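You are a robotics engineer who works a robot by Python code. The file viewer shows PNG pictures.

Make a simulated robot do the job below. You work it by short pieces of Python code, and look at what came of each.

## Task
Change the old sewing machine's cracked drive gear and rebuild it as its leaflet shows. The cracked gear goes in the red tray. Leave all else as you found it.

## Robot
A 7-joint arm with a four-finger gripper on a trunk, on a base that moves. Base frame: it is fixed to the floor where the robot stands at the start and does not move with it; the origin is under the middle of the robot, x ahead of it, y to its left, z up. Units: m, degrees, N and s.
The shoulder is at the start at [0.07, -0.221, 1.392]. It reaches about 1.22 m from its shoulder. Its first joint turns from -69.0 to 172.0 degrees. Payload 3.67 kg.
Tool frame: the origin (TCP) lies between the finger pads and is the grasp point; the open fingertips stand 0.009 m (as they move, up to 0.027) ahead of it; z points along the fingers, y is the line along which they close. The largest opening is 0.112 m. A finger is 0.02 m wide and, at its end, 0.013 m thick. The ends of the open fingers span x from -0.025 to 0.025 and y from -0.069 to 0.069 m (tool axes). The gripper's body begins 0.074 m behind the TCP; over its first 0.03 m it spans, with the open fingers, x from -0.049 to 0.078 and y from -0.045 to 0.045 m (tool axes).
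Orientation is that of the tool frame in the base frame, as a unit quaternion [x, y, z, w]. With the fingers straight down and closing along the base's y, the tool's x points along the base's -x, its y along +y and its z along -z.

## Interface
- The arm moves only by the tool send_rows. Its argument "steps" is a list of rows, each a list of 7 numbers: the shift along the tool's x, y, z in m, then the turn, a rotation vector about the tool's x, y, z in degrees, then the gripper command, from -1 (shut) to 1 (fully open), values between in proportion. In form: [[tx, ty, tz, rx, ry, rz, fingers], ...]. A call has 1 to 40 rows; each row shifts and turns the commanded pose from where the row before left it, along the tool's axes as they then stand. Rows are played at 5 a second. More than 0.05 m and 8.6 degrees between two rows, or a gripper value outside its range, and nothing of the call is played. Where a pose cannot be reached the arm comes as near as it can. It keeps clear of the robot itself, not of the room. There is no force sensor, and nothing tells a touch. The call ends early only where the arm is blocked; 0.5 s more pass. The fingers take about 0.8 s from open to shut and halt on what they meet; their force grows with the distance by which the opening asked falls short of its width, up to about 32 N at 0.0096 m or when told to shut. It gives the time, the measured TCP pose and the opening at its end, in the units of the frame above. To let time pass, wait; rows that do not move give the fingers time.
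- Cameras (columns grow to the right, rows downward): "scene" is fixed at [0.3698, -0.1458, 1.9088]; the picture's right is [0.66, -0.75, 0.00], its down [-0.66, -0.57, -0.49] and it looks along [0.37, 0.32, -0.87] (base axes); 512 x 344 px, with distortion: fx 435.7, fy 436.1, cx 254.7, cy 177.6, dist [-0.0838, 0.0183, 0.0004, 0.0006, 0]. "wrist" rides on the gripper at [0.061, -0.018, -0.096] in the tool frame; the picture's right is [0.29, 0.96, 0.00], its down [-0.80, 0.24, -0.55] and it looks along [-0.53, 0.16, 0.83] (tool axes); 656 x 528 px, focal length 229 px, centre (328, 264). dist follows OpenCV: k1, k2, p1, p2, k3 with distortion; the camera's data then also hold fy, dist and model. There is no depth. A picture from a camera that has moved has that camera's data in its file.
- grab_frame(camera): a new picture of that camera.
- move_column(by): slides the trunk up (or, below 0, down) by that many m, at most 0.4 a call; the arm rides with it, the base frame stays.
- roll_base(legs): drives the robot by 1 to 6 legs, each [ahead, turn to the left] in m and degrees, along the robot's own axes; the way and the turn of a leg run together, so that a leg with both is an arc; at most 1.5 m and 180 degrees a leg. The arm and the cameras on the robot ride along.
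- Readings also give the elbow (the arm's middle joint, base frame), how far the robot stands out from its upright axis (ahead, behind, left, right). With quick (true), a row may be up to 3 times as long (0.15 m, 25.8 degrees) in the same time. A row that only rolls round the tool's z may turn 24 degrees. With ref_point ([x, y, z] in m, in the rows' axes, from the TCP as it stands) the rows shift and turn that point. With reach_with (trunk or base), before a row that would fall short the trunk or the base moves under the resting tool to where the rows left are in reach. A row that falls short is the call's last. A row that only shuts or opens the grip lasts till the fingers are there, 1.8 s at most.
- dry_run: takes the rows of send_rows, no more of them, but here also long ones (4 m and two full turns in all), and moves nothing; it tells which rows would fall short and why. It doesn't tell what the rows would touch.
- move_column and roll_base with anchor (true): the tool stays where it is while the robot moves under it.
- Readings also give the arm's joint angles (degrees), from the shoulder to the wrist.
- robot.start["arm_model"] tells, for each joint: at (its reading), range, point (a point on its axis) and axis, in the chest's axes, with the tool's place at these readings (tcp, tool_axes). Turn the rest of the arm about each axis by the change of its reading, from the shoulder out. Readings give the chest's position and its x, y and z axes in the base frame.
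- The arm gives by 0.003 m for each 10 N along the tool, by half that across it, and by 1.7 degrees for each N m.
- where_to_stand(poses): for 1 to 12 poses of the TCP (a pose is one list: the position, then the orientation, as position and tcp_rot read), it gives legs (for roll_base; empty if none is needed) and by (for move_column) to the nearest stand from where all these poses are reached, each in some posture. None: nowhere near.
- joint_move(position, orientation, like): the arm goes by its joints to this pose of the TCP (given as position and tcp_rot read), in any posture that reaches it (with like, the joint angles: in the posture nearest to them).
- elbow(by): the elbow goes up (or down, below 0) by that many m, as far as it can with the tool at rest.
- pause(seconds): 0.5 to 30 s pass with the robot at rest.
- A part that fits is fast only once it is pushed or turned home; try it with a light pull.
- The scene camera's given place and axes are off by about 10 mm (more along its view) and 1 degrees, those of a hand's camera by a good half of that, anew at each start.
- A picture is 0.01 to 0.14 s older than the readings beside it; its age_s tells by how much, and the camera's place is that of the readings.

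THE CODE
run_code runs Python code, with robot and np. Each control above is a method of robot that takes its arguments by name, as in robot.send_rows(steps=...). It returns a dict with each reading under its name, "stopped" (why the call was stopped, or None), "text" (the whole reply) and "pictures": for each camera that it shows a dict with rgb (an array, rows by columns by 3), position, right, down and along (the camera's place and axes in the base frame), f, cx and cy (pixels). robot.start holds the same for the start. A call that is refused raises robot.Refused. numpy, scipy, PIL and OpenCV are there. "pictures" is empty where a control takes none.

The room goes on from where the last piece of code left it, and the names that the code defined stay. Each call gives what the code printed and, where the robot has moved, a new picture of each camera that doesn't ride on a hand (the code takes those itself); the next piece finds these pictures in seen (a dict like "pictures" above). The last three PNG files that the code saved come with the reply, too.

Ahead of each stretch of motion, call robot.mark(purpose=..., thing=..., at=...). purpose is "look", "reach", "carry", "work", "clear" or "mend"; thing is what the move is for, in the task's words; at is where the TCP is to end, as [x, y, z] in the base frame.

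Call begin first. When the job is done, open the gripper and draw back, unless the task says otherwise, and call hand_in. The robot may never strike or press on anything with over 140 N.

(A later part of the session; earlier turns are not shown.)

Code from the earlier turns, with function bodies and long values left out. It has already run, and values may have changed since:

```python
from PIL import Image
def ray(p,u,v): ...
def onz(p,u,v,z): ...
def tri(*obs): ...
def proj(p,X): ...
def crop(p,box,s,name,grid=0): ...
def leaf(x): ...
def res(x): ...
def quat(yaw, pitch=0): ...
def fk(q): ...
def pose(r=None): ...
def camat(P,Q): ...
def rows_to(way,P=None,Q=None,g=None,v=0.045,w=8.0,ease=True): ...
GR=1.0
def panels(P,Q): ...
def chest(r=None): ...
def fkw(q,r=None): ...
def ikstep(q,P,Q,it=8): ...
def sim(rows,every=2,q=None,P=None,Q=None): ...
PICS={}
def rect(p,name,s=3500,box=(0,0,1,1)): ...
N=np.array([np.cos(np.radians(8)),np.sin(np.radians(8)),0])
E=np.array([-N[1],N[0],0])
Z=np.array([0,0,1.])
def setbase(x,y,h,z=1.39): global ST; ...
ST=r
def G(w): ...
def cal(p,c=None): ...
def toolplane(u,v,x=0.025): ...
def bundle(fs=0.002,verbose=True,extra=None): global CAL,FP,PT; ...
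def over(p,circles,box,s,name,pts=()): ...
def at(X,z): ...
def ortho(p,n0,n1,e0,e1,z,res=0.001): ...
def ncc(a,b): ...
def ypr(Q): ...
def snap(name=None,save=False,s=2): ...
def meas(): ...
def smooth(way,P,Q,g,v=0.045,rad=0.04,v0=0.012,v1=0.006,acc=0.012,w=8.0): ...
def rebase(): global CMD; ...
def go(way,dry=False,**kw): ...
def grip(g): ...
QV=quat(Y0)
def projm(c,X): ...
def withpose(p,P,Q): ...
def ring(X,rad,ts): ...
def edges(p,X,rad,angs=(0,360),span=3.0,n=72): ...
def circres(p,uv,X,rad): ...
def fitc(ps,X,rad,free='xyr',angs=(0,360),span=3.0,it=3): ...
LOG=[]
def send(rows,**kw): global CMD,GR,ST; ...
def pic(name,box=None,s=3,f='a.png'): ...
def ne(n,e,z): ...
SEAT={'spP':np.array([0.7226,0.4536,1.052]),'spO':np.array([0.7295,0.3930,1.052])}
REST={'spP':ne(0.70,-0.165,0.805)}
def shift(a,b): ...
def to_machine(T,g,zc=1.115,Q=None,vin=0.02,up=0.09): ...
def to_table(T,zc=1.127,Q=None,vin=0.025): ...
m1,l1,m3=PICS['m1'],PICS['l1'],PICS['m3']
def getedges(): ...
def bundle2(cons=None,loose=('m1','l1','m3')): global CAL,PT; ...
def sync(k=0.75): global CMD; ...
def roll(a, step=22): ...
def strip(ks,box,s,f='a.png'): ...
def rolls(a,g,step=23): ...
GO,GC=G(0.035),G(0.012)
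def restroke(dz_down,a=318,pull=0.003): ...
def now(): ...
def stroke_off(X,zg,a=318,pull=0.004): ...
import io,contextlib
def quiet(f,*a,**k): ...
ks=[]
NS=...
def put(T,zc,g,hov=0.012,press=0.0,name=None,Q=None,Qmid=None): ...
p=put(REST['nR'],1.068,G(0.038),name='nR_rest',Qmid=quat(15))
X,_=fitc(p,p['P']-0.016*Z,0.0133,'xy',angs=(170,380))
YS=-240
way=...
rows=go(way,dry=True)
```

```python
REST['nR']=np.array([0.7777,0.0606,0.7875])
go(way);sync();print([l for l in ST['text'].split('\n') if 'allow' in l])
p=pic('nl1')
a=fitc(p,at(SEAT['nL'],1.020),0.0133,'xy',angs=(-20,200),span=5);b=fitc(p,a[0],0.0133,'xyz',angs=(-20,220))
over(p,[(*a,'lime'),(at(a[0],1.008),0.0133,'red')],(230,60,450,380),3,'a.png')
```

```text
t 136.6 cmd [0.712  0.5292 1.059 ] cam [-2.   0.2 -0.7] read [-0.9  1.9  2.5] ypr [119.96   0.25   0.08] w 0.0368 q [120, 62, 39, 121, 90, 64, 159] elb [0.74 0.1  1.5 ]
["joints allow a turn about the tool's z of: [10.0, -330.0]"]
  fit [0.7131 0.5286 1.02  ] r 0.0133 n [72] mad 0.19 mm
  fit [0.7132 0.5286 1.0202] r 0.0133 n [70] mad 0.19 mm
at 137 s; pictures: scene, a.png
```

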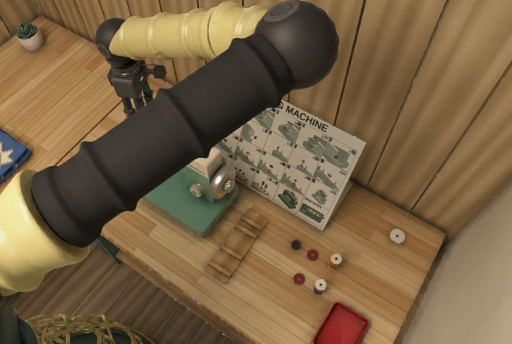

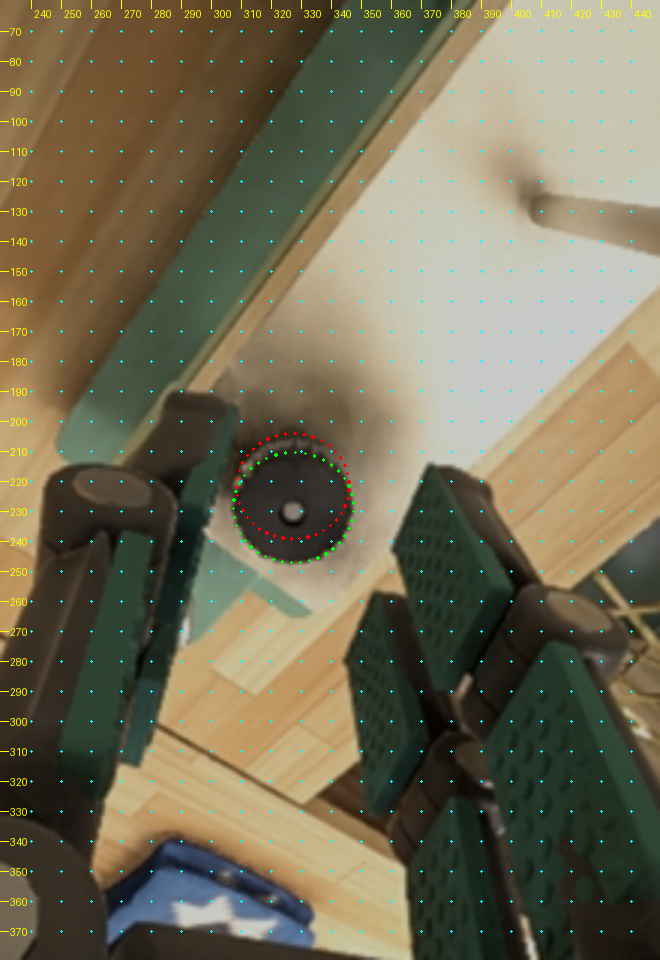

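```python
SEAT['nL']=np.array([0.7126,0.5289,1.0365])
def unscrew(X,ys,n=5,a=318,go_=None,gc=None,maxn=9):
    go_=go_ or GO;gc=gc or GC
    for i in range(maxn):
        if i:
            d=CMD[0][2]-now()[2]
            quiet(send,([[0,0,float(min(d,0.004)),0,0,0,gc]] if d>0.002 else [])+[[0,0,0,0,0,0,go_]]+rolls(-a,go_));sync(0.5)
        T=at(X,X[2]+0.0008*i)
        rows=go([(T,quat(ys),GR,0.008)],dry=True,v0=0.006,v1=0.004) if (i==0 or np.linalg.norm(T-CMD[0])>0.0008) else []
        quiet(send,rows+[[0,0,0,0,0,0,gc]]);z0=now()[2]
        pic('u%da'%i)
        quiet(send,([[0,0,-0.004,0,0,0,gc]] if i>=n-1 else [])+rolls(a,gc));z1=now()[2]
        pic('u%db'%i)
        print(i+1,'z0 %.4f rise %.1f'%(z0,(z1-z0)*1000),now(),ST['gripper_width'],np.round(ST['joint angles']))
        if i>=n-1 and z1-z0>0.0023: return i+1
robot.mark(purpose="work",thing="left cover nut",at=SEAT['nL'].tolist())
k=unscrew(SEAT['nL'],YS,maxn=5)
strip(['u0a','u2a','u4a','u4b'],(290,205,370,285),4)
```

```text
1 z0 1.0365 rise -0.5 [0.7124 0.5273 1.036 ] 0.0249 [ 120.   61.   36.  120.   89.   60. -159.]
2 z0 1.0370 rise 0.8 [0.7127 0.5289 1.0377] 0.0242 [ 120.   61.   36.  120.   89.   60. -159.]
3 z0 1.0371 rise 1.5 [0.7113 0.529  1.0386] 0.0242 [ 120.   61.   36.  120.   90.   59. -159.]
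4 z0 1.0389 rise 0.5 [0.713  0.5283 1.0394] 0.023 [ 120.   61.   36.  120.   90.   60. -160.]
5 z0 1.0388 rise 4.2 [0.712 0.529 1.043] 0.0233 [ 120.   61.   37.  120.   89.   61. -159.]
at 174 s; pictures: scene, a.png
```

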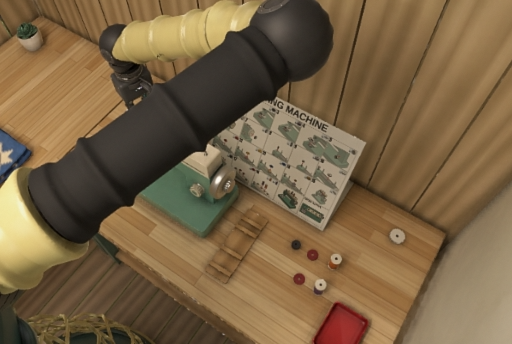

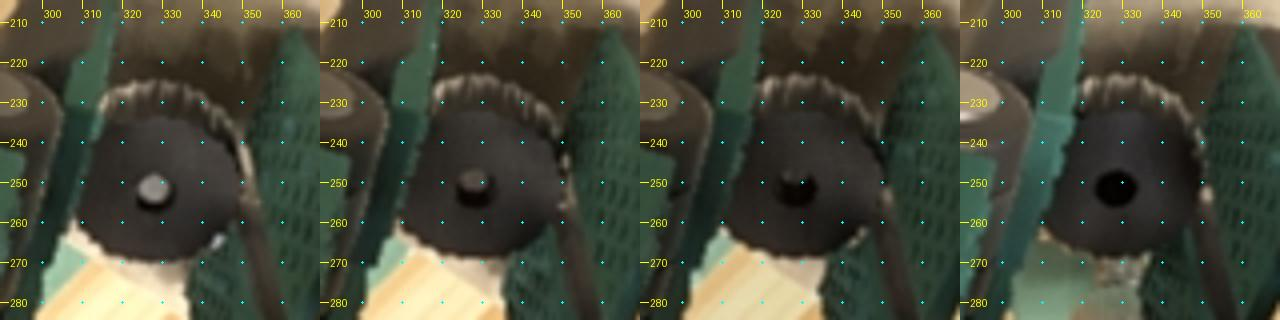

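```python
REST['nL']=ne(0.70,-0.048,0.7872)
robot.mark(purpose="carry",thing="left cover nut",at=REST['nL'].tolist())
sync()
go([(at(SEAT['nL'],1.07),CMD[1],GR,0.012,0.001),(at(SEAT['nL'],1.125),quat(ypr(CMD[1])[0]-10),GR,0.03,0.025),(np.array([0.735,0.19,1.12]),quat(-20),GR,None,0.08),(REST['nL']+0.092*Z,QV,GR,None,0.05),(REST['nL']+0.012*Z,QV,GR,0.025)],v0=0.004,v1=0.008);sync()
send(go([(REST['nL'],QV,GR,0.006)],dry=True,v0=0.006,v1=0.003));grip(G(0.038))
p=pic('nL_rest');X,_=fitc(p,p['P']-0.016*Z,0.0133,'xy',angs=(170,380));print((X-p['P'])*1000,now())
crop(p,(230,150,430,390),3,'a.png',grid=20)
Image.fromarray(np.vstack([ortho(PICS[k],0.72,0.84,0.17,0.52,1.008,0.0003) for k in ('m3','m1','n1')])).save('b.png')
print([(k,SEAT[k]@N,SEAT[k]@E) for k in SEAT])
```

```text
t 179.6 cmd [0.6999 0.0499 0.7992] cam [-0.4 -1.1 -0.1] read [-1.3 -1.5  0.1] ypr [-83.09  -0.05   0.36] w 0.0233 q [122, 134, 34, 113, 56, 73, -56] elb [ 0.34 -0.23  1.18]
t 180.4 cmd [0.6999 0.0499 0.7872] cam [0.7 0.5 1.3] read [-1.4  0.5  1.2] ypr [-83.01  -0.07   0.26] w 0.0233 q [124, 134, 33, 112, 56, 72, -56] elb [ 0.34 -0.22  1.18]
t 181.0 cmd [0.6999 0.0499 0.7872] cam [ 0.8  1.4 -0.9] read [1.1 1.1 0. ] ypr [-83.1   -0.07   0.35] w 0.0378 q [124, 134, 33, 112, 56, 72, -56] elb [ 0.34 -0.22  1.18]
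  fit [0.6994 0.05   0.7712] r 0.0133 n [72] mad 0.19 mm
[ -0.4404   0.0803 -16.    ] [0.7008 0.0511 0.7867]
[('spP', np.float64(0.7774649458191644), np.float64(0.3491961454861778)), ('spO', np.float64(0.7760186016225594), np.float64(0.2886077960412147)), ('fO', np.float64(0.7759474094358773), np.float64(0.2888197669650591)), ('fP', np.float64(0.7773798363223862), np.float64(0.34930908960314794)), ('nR', np.float64(0.77415152685067), np.float64(0.22646285230645727)), ('nL', np.float64(0.7792736788830217), np.float64(0.42457802981327397))]
at 181 s; pictures: scene, a.png, b.png
```

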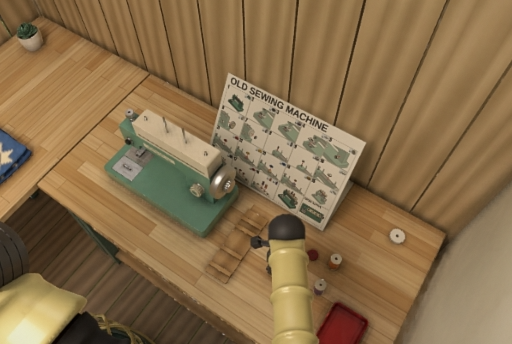

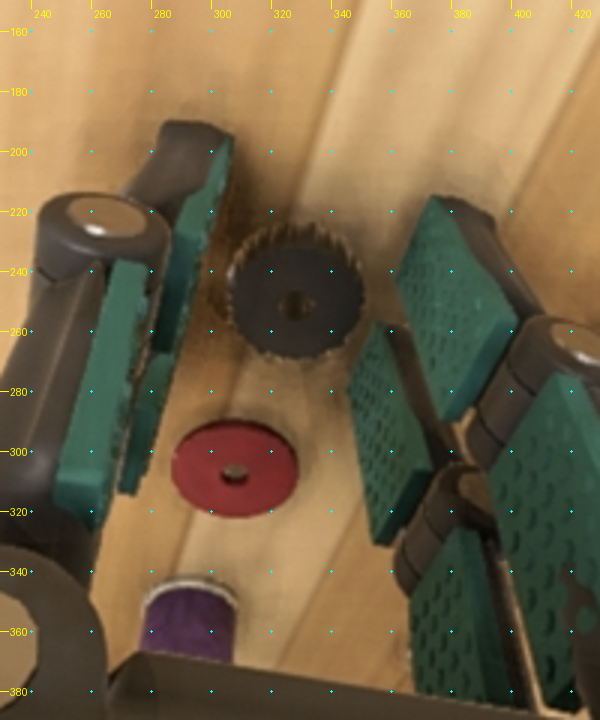

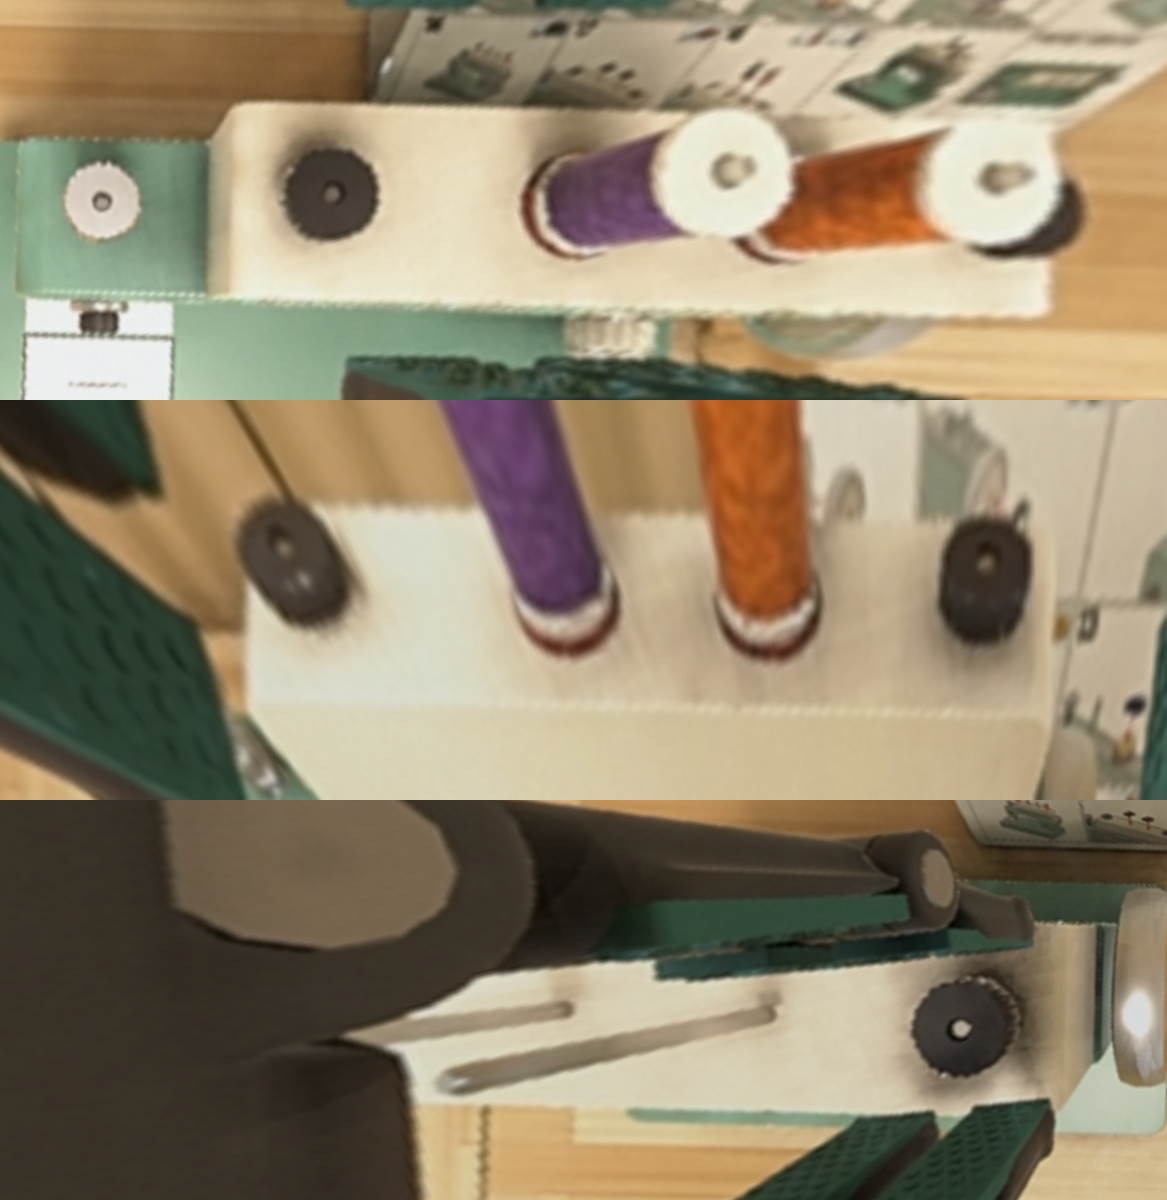

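```python
REST['nL']=np.array([0.7002,0.0508,0.7872])
print('pin top',tri((cal(PICS['g2']),388,146),(cal(PICS['f2']),396.5,150.5),(cal(PICS['g1']),333,290),(cal(PICS['f5']),330.3,297)))
Y0=-83.5;QV=quat(Y0)
SEAT['cov']=np.array([0.72385,0.43045,1.011])
REST['cov']=ne(0.58,0.36,0.82)
robot.mark(purpose="reach",thing="cover",at=SEAT['cov'].tolist())
go(to_machine(SEAT['cov']+0.045*Z,G(0.082),zc=1.12));sync()
p=pic('c1',(0,0,656,400),2)
Image.fromarray(ortho(p,0.72,0.84,0.17,0.52,1.008,0.0003)).save('b.png')
```

```text
pin top (array([0.7216, 0.4543, 1.0717]), [0.0007, 0.0019, 0.0009, 0.0004])
t 185.3 cmd [0.7238 0.4305 1.056 ] cam [ 1.3  0.1 -1.1] read [ 1.2  1.5 -0.1] ypr [-83.15  -0.11   0.08] w 0.0813 q [122, 78, 39, 125, 84, 71, -6] elb [ 0.7  -0.02  1.44]
at 185 s; pictures: scene, a.png, b.png
```

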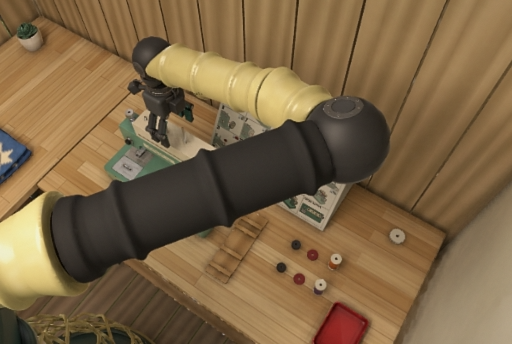

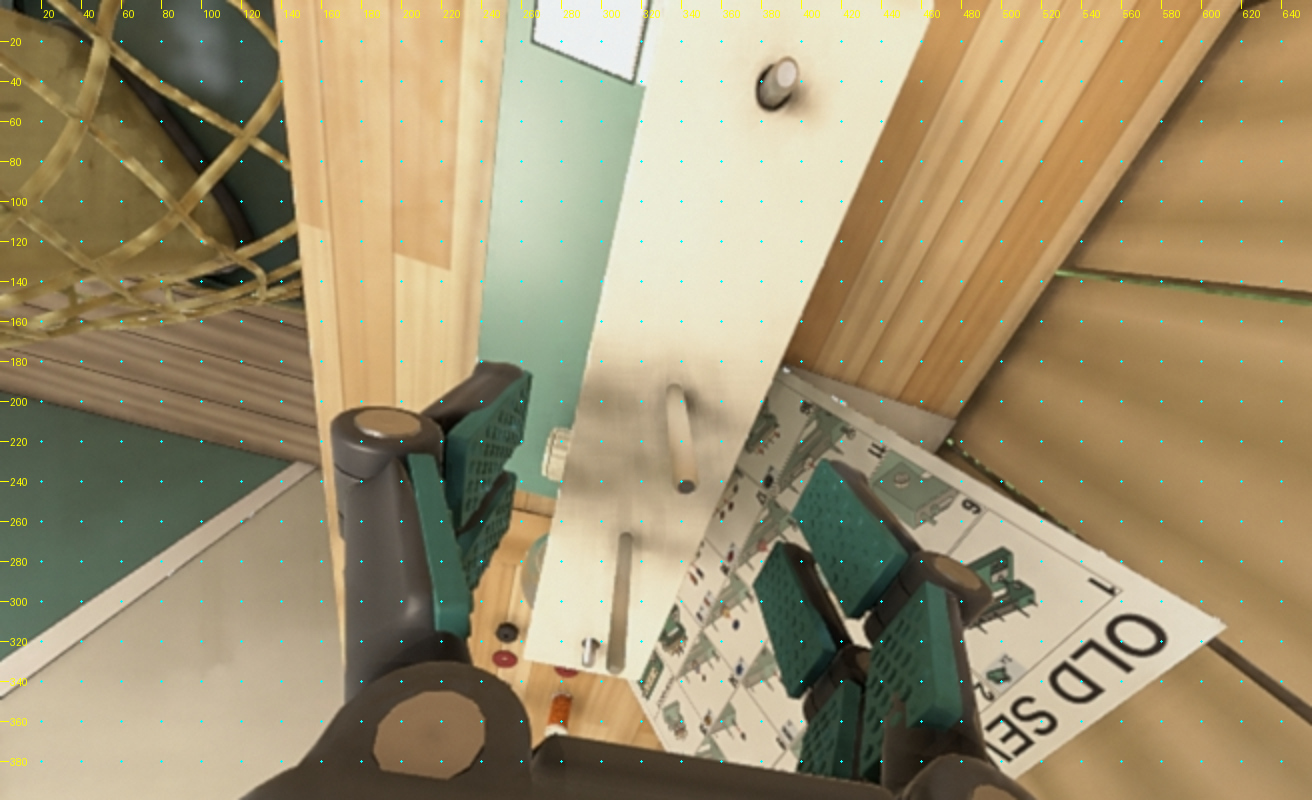

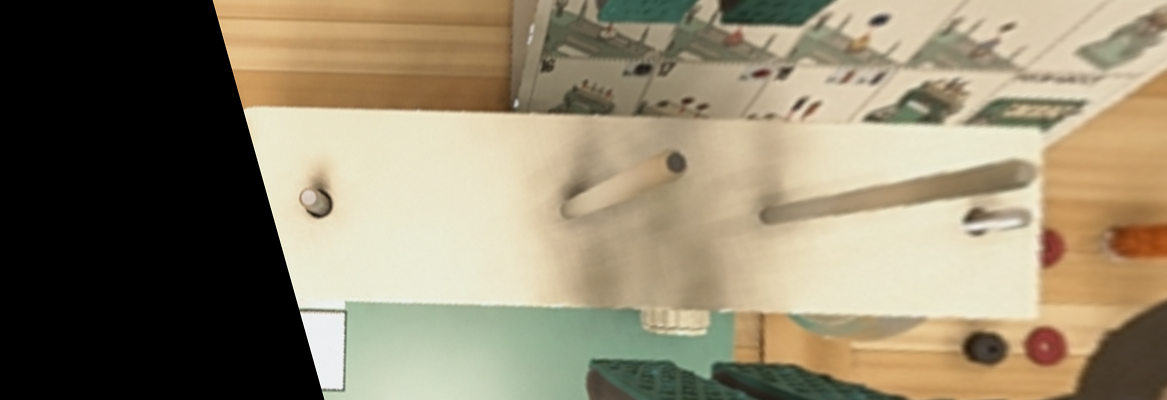

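```python
send(go([(SEAT['cov'],QV,G(0.074),0.015)],dry=True,v1=0.005)+[[0,0,0,0,0,0,G(0.047)]])
pic('c2');CG=(CMD[0].copy(),now(),LOG[-1][3],LOG[-1][5])
robot.mark(purpose="carry",thing="cover",at=REST['cov'].tolist())
go([(SEAT['cov']+0.016*Z,QV,GR,0.006)],v0=0.003,v1=0.006)
pic('c3');strip(['c2','c3'],(180,0,500,400),2)
```

```text
t 186.8 cmd [0.7238 0.4304 1.011 ] cam [1.  1.8 2.1] read [0.5 0.6 2.4] ypr [-83.67  -0.15   0.  ] w 0.0578 q [118, 76, 37, 124, 81, 66, -4] elb [ 0.7  -0.01  1.43]
t 187.8 cmd [0.7238 0.4304 1.027 ] cam [ 1.  -0.1  0.3] read [ 0.2 -0.6  1.2] ypr [-83.57  -0.15  -0.11] w 0.0578 q [120, 77, 38, 124, 82, 68, -5] elb [ 0.7  -0.01  1.44]
at 188 s; pictures: scene, a.png
```

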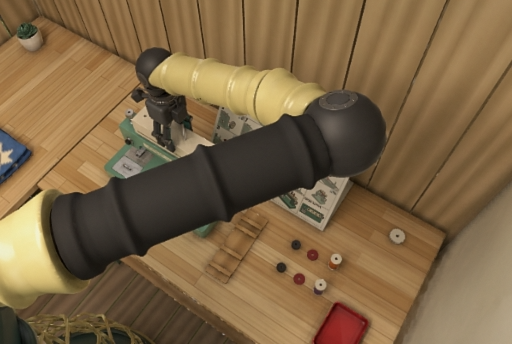

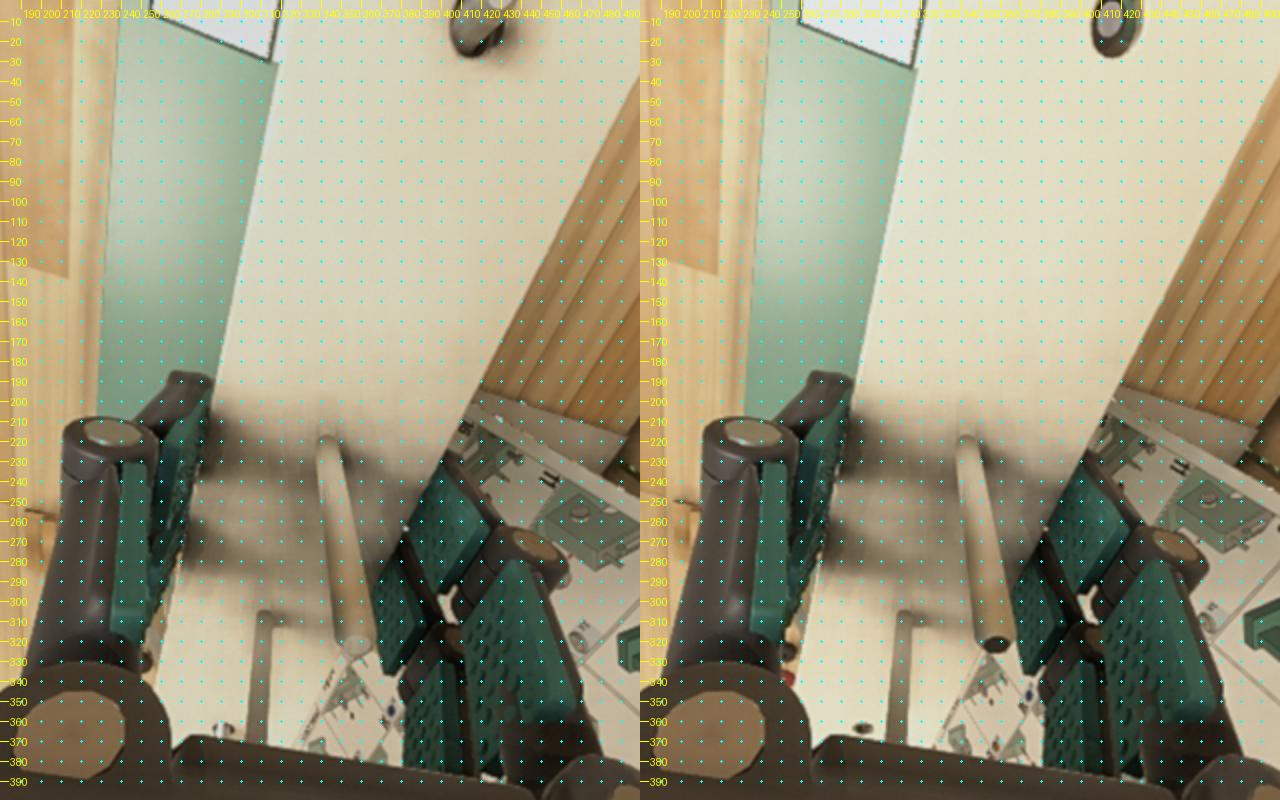

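```python
REST['cov']=ne(0.582,0.37,0.823)
go([(SEAT['cov']+0.088*Z,QV,GR,0.018)],v0=0.008,v1=0.008)
pic('c4',(0,0,656,400),2,'b.png')
way=[(ne(0.675,0.35,1.097),QV,GR,0.035,0.03),(REST['cov']+0.09*Z,QV,GR,0.04,0.04),(REST['cov']+0.016*Z,QV,GR,0.025)]
rows=go(way,dry=True);sim(rows,3);print(robot.dry_run(steps=rows)['text'])
```

```text
t 189.3 cmd [0.7238 0.4304 1.099 ] cam [1.6 0.8 1.4] read [1.9 1.4 1.2] ypr [-83.66  -0.25  -0.18] w 0.0578 q [127, 80, 40, 126, 87, 76, -6] elb [ 0.68 -0.03  1.44]
1 [0.709 0.433 1.1  ] [127.  80.  40. 128.  87.  76.  -4.] elb [ 0.69 -0.03  1.44] 0.0
4 [0.618 0.442 1.085] [124.  76.  39. 138.  83.  73.   9.] elb [ 0.7  -0.01  1.45] 0.0
7 [0.563 0.446 0.985] [111.  68.  36. 139.  68.  62.  23.] elb [0.74 0.07 1.44] 0.0
10 [0.528 0.448 0.897] [ 98.  60.  36. 136.  55.  56.  34.] elb [0.76 0.14 1.4 ] 0.0
13 [0.526 0.448 0.84 ] [ 91.  57.  36. 131.  50.  53.  38.] elb [0.76 0.17 1.37] 0.0
every row is in reach
at 189 s; pictures: scene, b.png
```

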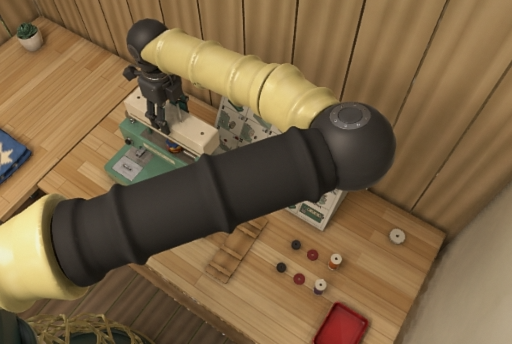

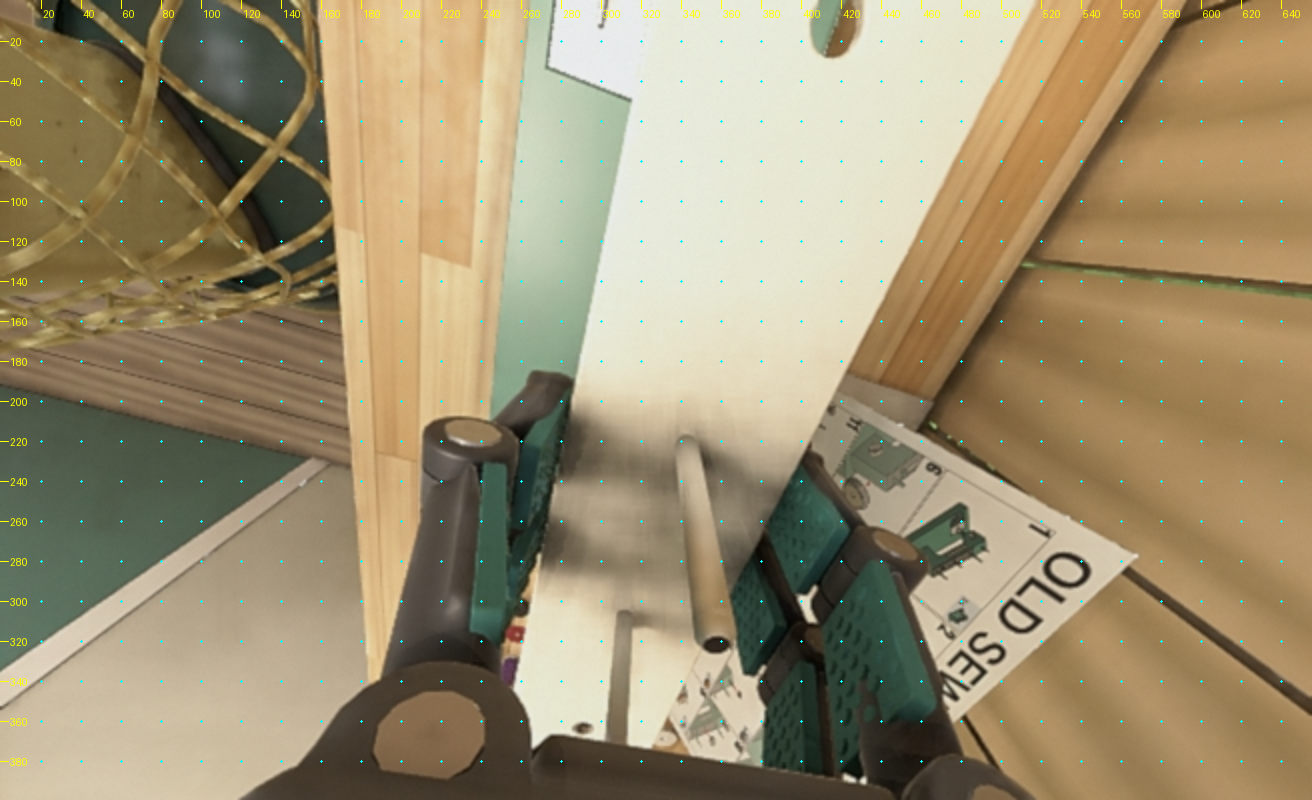

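```python
go(way,v1=0.008);sync()
p=pic('c5',(0,0,656,400),2)
```

```text
t 192.2 cmd [0.5248 0.4474 0.839 ] cam [-0.2  1.6  0.3] read [-0.9  1.3  1.2] ypr [-83.7   -0.25  -0.02] w 0.0578 q [90, 57, 37, 131, 50, 53, 38] elb [0.76 0.16 1.37]
at 192 s; pictures: scene, a.png
```

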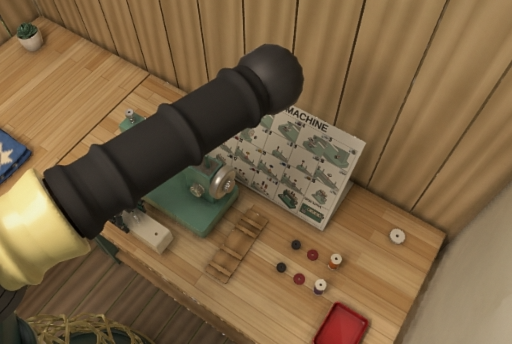

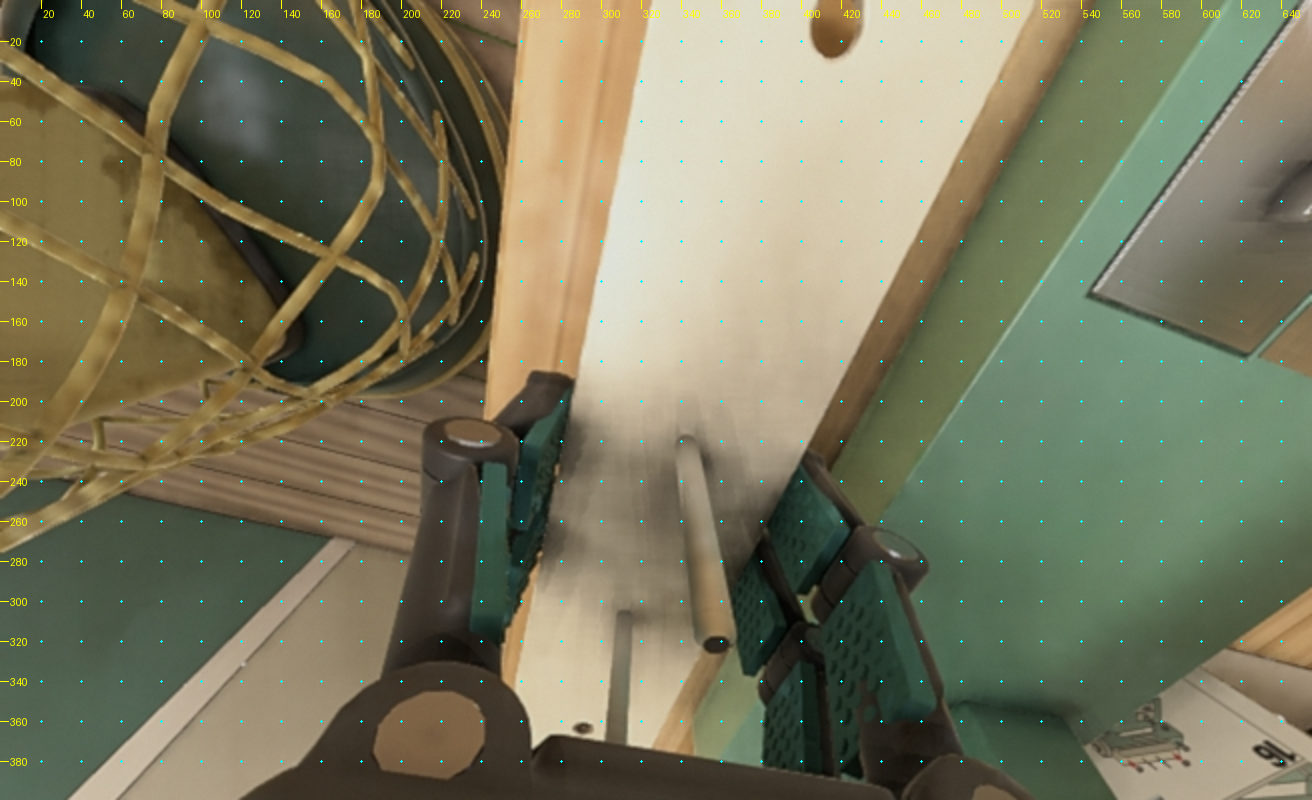

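```python
print(onz(cal(p),252,100,0.76)@N,onz(cal(p),520,140,0.81)@N)
go([(at(REST['cov'],0.8205),QV,GR,0.007)],v0=0.006,v1=0.003)
pic('c6');strip(['c5','c6'],(230,0,530,400),2)
```

```text
0.5156482652497311 0.6596006416349415
t 193.4 cmd [0.5248 0.4474 0.8205] cam [-0.3 -0.6  2.3] read [0.9 0.  2.6] ypr [-83.79  -0.19  -0.08] w 0.0578 q [89, 56, 37, 130, 48, 52, 38] elb [0.76 0.17 1.36]
at 193 s; pictures: scene, a.png
```

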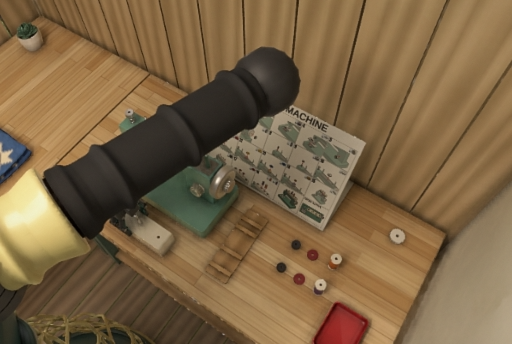

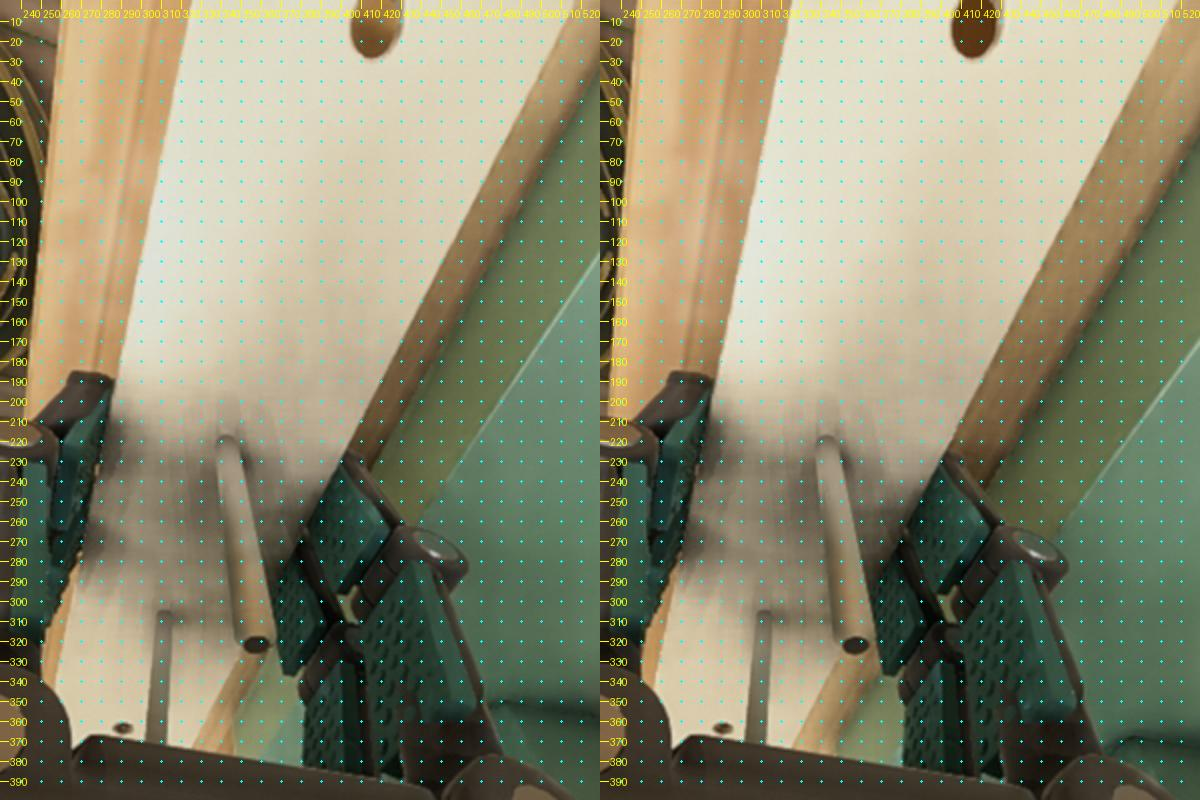

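```python
REST['cov']=np.array([0.525,0.4472,0.823])
robot.mark(purpose="clear",thing="cover",at=at(REST['cov'],0.93).tolist())
send([[0,0,-0.002,0,0,0,GR],[0,0,0,0,0,0,G(0.078)]]);pic('c7')
robot.mark(purpose="reach",thing="brass nut",at=[0.7245,0.425,1.03])
go([(at(REST['cov'],0.95),QV,GR,0.035,0.03),(np.array([0.63,0.44,1.075]),QV,G(0.06),None,0.04),(np.array([0.7245,0.425,1.07]),QV,G(0.055),0.035)],v1=0.008);sync()
p=pic('s1',(220,0,480,400),3.2)
```

```text
t 194.7 cmd [0.5248 0.4474 0.8225] cam [-0.4 -0.9  0.3] read [ 0.8 -0.3  0.6] ypr [-83.8   -0.17  -0.09] w 0.0776 q [89, 56, 37, 130, 48, 52, 38] elb [0.76 0.17 1.36]
t 197.7 cmd [0.7245 0.425  1.07  ] cam [-0.7 -0.5  1.1] read [-0.8 -1.9  1.2] ypr [-83.42   0.34  -0.  ] w 0.0548 q [128, 80, 36, 126, 85, 73, -7] elb [ 0.69 -0.03  1.43]
at 198 s; pictures: scene, a.png
```

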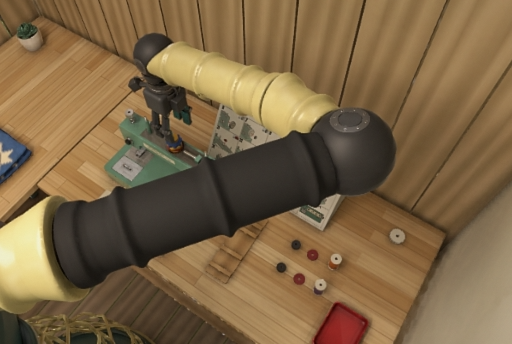

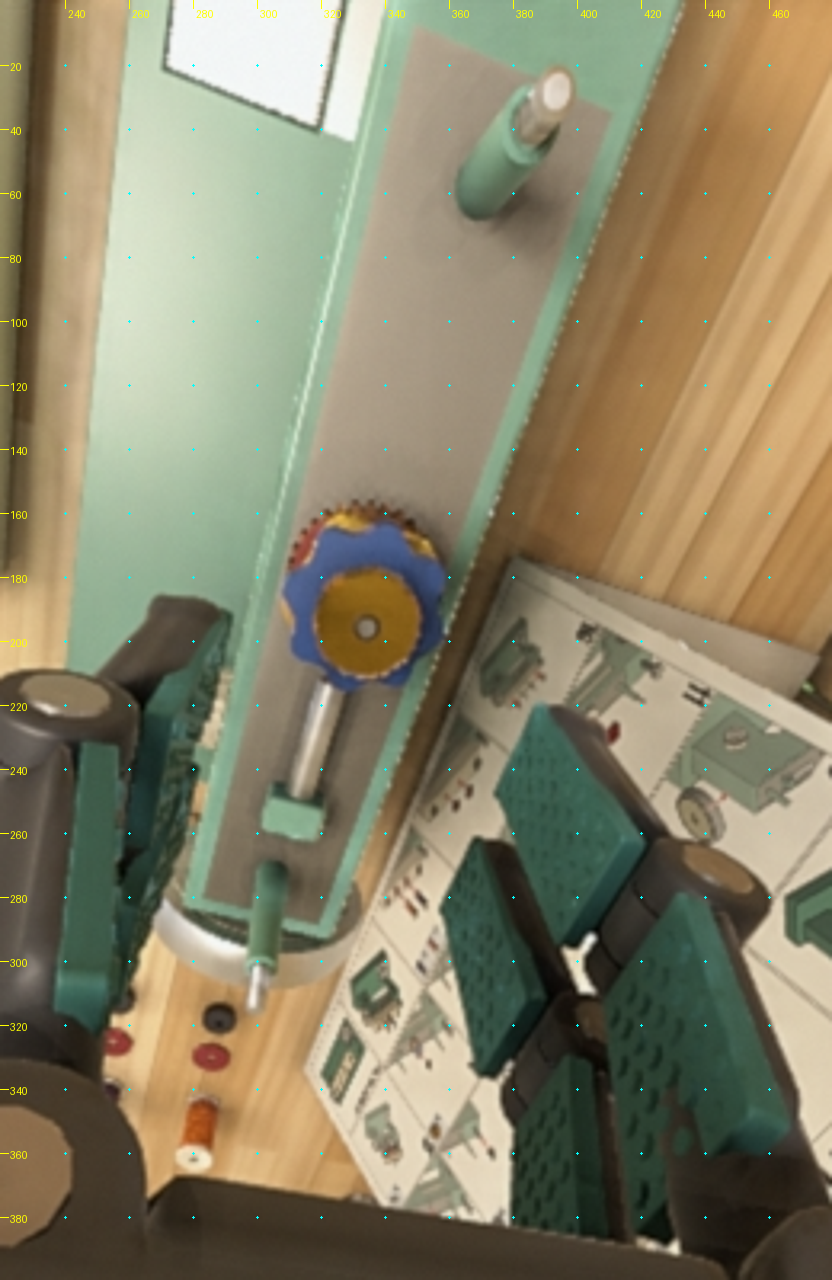

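```python
s1=p
for z in (0.98,0.99,1.0): print(z,onz(cal(s1),334.3,195.5,z))
XS=onz(cal(s1),334.3,195.5,0.99)
YS=-250
go([(at(XS,1.063),quat(-170),G(0.05)),(at(XS,1.055),quat(YS),G(0.042))]);sync();print([l for l in ST['text'].split('\n') if 'allow' in l])
s2=pic('s2',(240,130,420,330),5);crop(s1,(295,145,375,225),10,'b.png',grid=10)
```

```text
0.98 [0.7253 0.4353 0.98  ]
0.99 [0.7237 0.4379 0.99  ]
1.0 [0.7222 0.4406 1.    ]
t 202.3 cmd [0.7237 0.4379 1.055 ] cam [ 1.2 -1.1 -0.1] read [ 2.2 -0.1  0.1] ypr [109.99  -0.04   0.17] w 0.0413 q [122, 77, 39, 125, 85, 71, 161] elb [ 0.7  -0.01  1.44]
["joints allow a turn about the tool's z of: [10.0, -330.0]"]
at 202 s; pictures: scene, a.png, b.png
```

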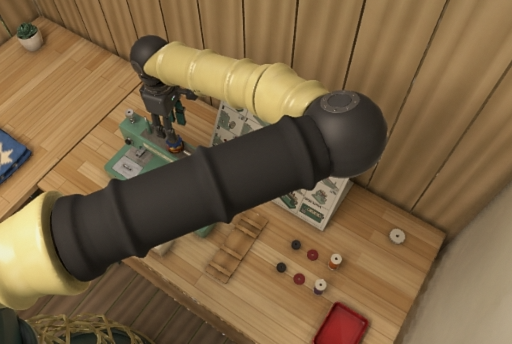

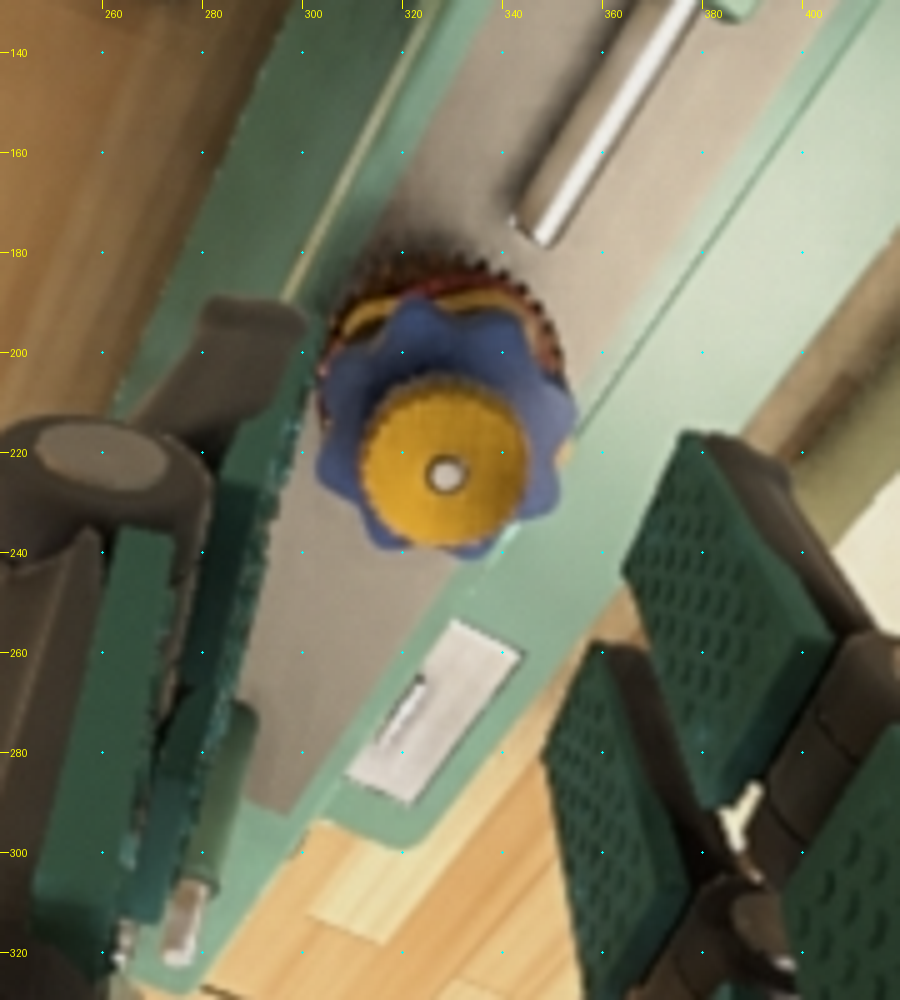

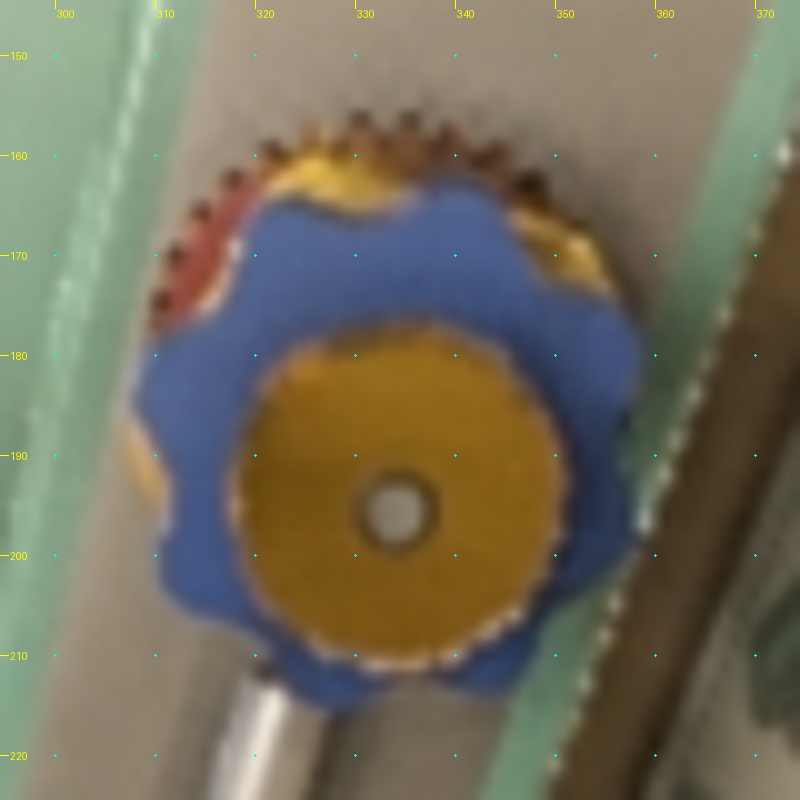

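```python
XB,e=tri((cal(s1),334.1,195.6),(cal(s2),328.8,224.2));print(XB,e)
b=fitc([s1,s2],XB,0.0128,'xyzr',angs=[(170,380),(0,200)])
C=[(b[0],b[1],'lime'),(at(b[0],b[0][2]-0.009),0.0215,'cyan'),(at(b[0],0.960),0.022,'white')]
over(s1,C,(295,145,375,225),8,'a.png');over(s2,C,(290,170,370,250),8,'b.png')
```

```text
[0.7228 0.4391 0.9951] [0.0, 0.0]
  fit [0.7231 0.439  0.9966] r 0.0121 n [71, 69] mad 0.20 mm
at 202 s; pictures: a.png, b.png
```

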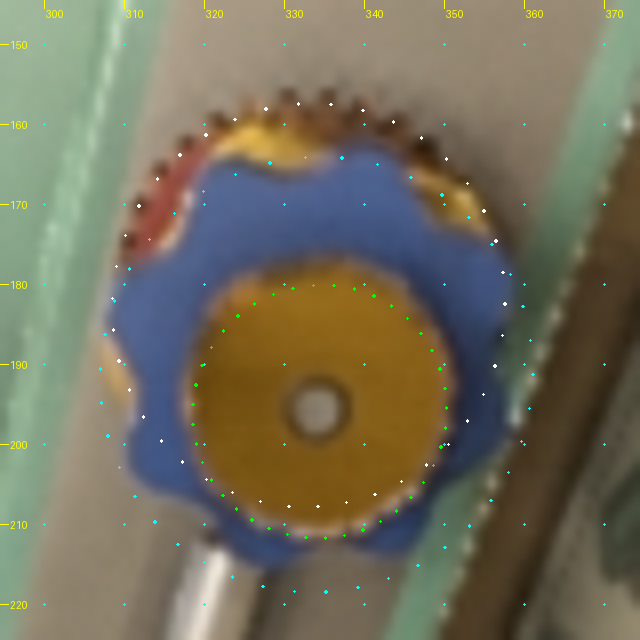

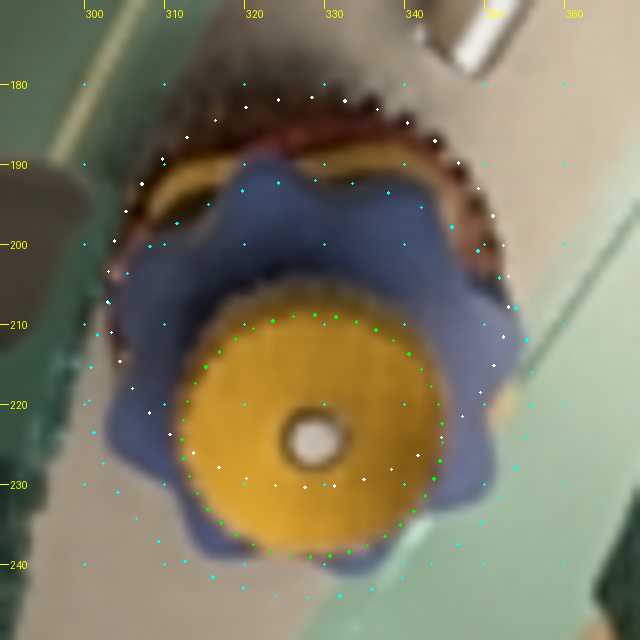

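```python
XB=np.array([0.7230,0.4390,0.996])
for z in (0.982,0.985,0.988):
    for p,L in ((s1,[(339.5,162.7),(358.5,179),(358.3,198),(345,213.7),(326,215),(311,203.5),(308,184),(321,165)]),(s2,[(323,188.5),(341,192.5),(355,211),(351,230.5),(334,241.2),(315.5,238.8),(302.8,224),(305,203)])):
        D=np.array([onz(cal(p),u,v,z)[:2]-XB[:2] for u,v in L]);print(z,(np.linalg.norm(D,axis=1)*1000).round(1),np.degrees(np.arctan2(D[:,1],D[:,0])).round())
```

```text
0.982 [21.9 21.7 21.3 21.9 21.5 21.6 21.5 22.3] [ 103.   49.    8.  -39.  -84. -128. -172.  140.]
0.982 [23.  21.8 21.5 22.  22.1 22.1 21.6 21.5] [ -43.  -79. -129. -175.  139.   97.   52.    4.]
0.985 [22.3 21.7 20.7 20.7 20.4 21.  21.5 22.7] [ 103.   51.   10.  -38.  -85. -130. -174.  140.]
0.985 [23.8 22.5 21.4 21.  20.5 20.6 20.9 21.8] [ -43.  -77. -126. -172.  140.   96.   49.    1.]
0.988 [22.8 21.6 20.1 19.6 19.3 20.4 21.5 23.2] [ 104.   53.   12.  -38.  -86. -132. -176.  139.]
0.988 [24.6 23.2 21.4 20.  18.9 19.3 20.4 22.2] [ -44.  -76. -123. -169.  141.   94.   46.   -1.]
at 202 s; pictures: none, as the robot has not moved
```

```python
SEAT['brass']=at(XB,1.0135)
robot.mark(purpose="work",thing="brass nut",at=SEAT['brass'].tolist())
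go([(SEAT['brass']+0.012*Z,quat(YS),GO,0.02)],v1=0.01);sync()
k=unscrew(SEAT['brass'],YS,n=2,maxn=3);print(k)
strip(['u0a','u0b','u1b','u2b'] if k in (None,3) else ['u0a','u0b','u1b'],(285,200,375,290),4)
```

```text
t 203.2 cmd [0.723  0.439  1.0255] cam [ 1.2 -1.6 -1. ] read [ 0.9 -1.4 -0.5] ypr [110.     0.15   0.33] w 0.0349 q [120, 76, 38, 124, 83, 67, 162] elb [ 0.71 -0.    1.44]
1 z0 1.0141 rise 0.2 [0.7228 0.4392 1.0142] 0.0225 [ 125.   72.   28.  124.   83.   61. -154.]
2 z0 1.0139 rise 1.1 [0.7224 0.4388 1.015 ] 0.0223 [ 125.   72.   29.  124.   83.   62. -155.]
3 z0 1.0123 rise 1.2 [0.723  0.4399 1.0135] 0.0217 [ 126.   72.   28.  124.   84.   62. -155.]
None
at 224 s; pictures: scene, a.png
```

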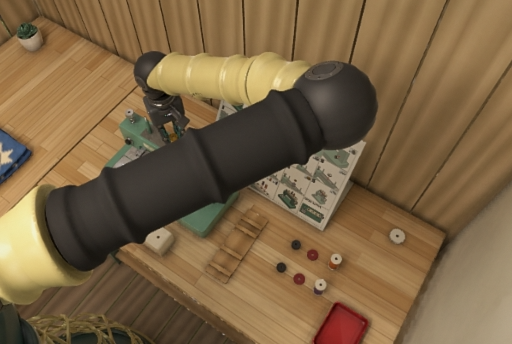

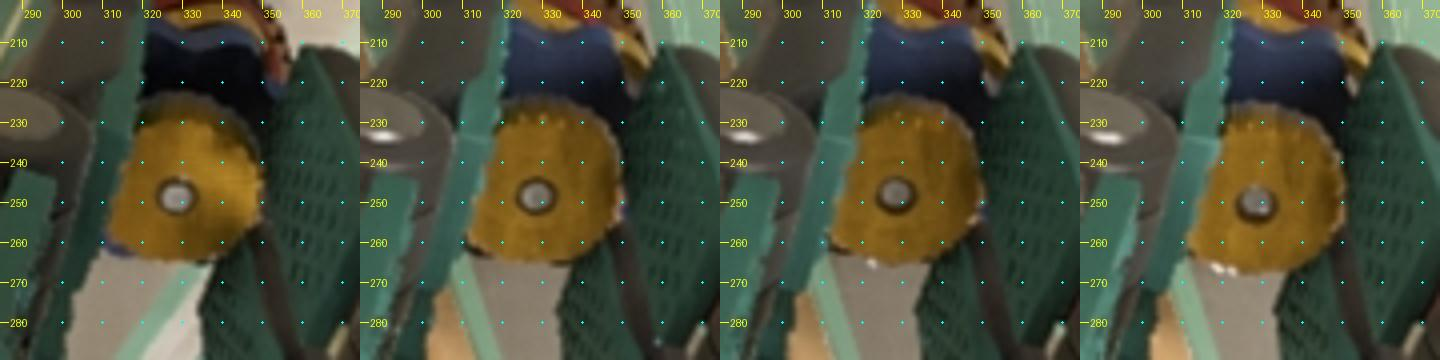

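```python
def more(X,ys,i0,maxn,a=318,go_=None,gc=None):
    go_=go_ or GO;gc=gc or GC
    for i in range(i0,maxn):
        d=CMD[0][2]-now()[2]
        quiet(send,([[0,0,float(min(d,0.004)),0,0,0,gc]] if d>0.002 else [])+[[0,0,0,0,0,0,go_]]+rolls(-a,go_));sync(0.8)
        T=at(X,X[2]+0.0007*i)
        rows=go([(T,quat(ys),GR,0.008)],dry=True,v0=0.006,v1=0.004) if np.linalg.norm(T-CMD[0])>0.0008 else []
        quiet(send,rows+[[0,0,0,0,0,0,gc]]);z0=now()[2]
        pic('u%da'%i)
        quiet(send,[[0,0,-0.004,0,0,0,gc]]+rolls(a,gc));z1=now()[2]
        pic('u%db'%i)
        print(i+1,'z0 %.4f rise %.1f'%(z0,(z1-z0)*1000),now(),ST['gripper_width'],np.round(ST['joint angles']))
        if z1-z0>0.0023: return i+1
k=more(SEAT['brass'],YS,3,5);print(k)
strip(['u2b','u3b']+([] if k==4 else ['u4a','u4b']),(285,200,375,290),4)
```

```text
4 z0 1.0186 rise 1.0 [0.7229 0.4395 1.0196] 0.0214 [ 125.   73.   30.  124.   83.   63. -155.]
5 z0 1.0167 rise 3.4 [0.7231 0.4393 1.0201] 0.022 [ 125.   73.   30.  124.   83.   62. -155.]
5
at 242 s; pictures: scene, a.png
```

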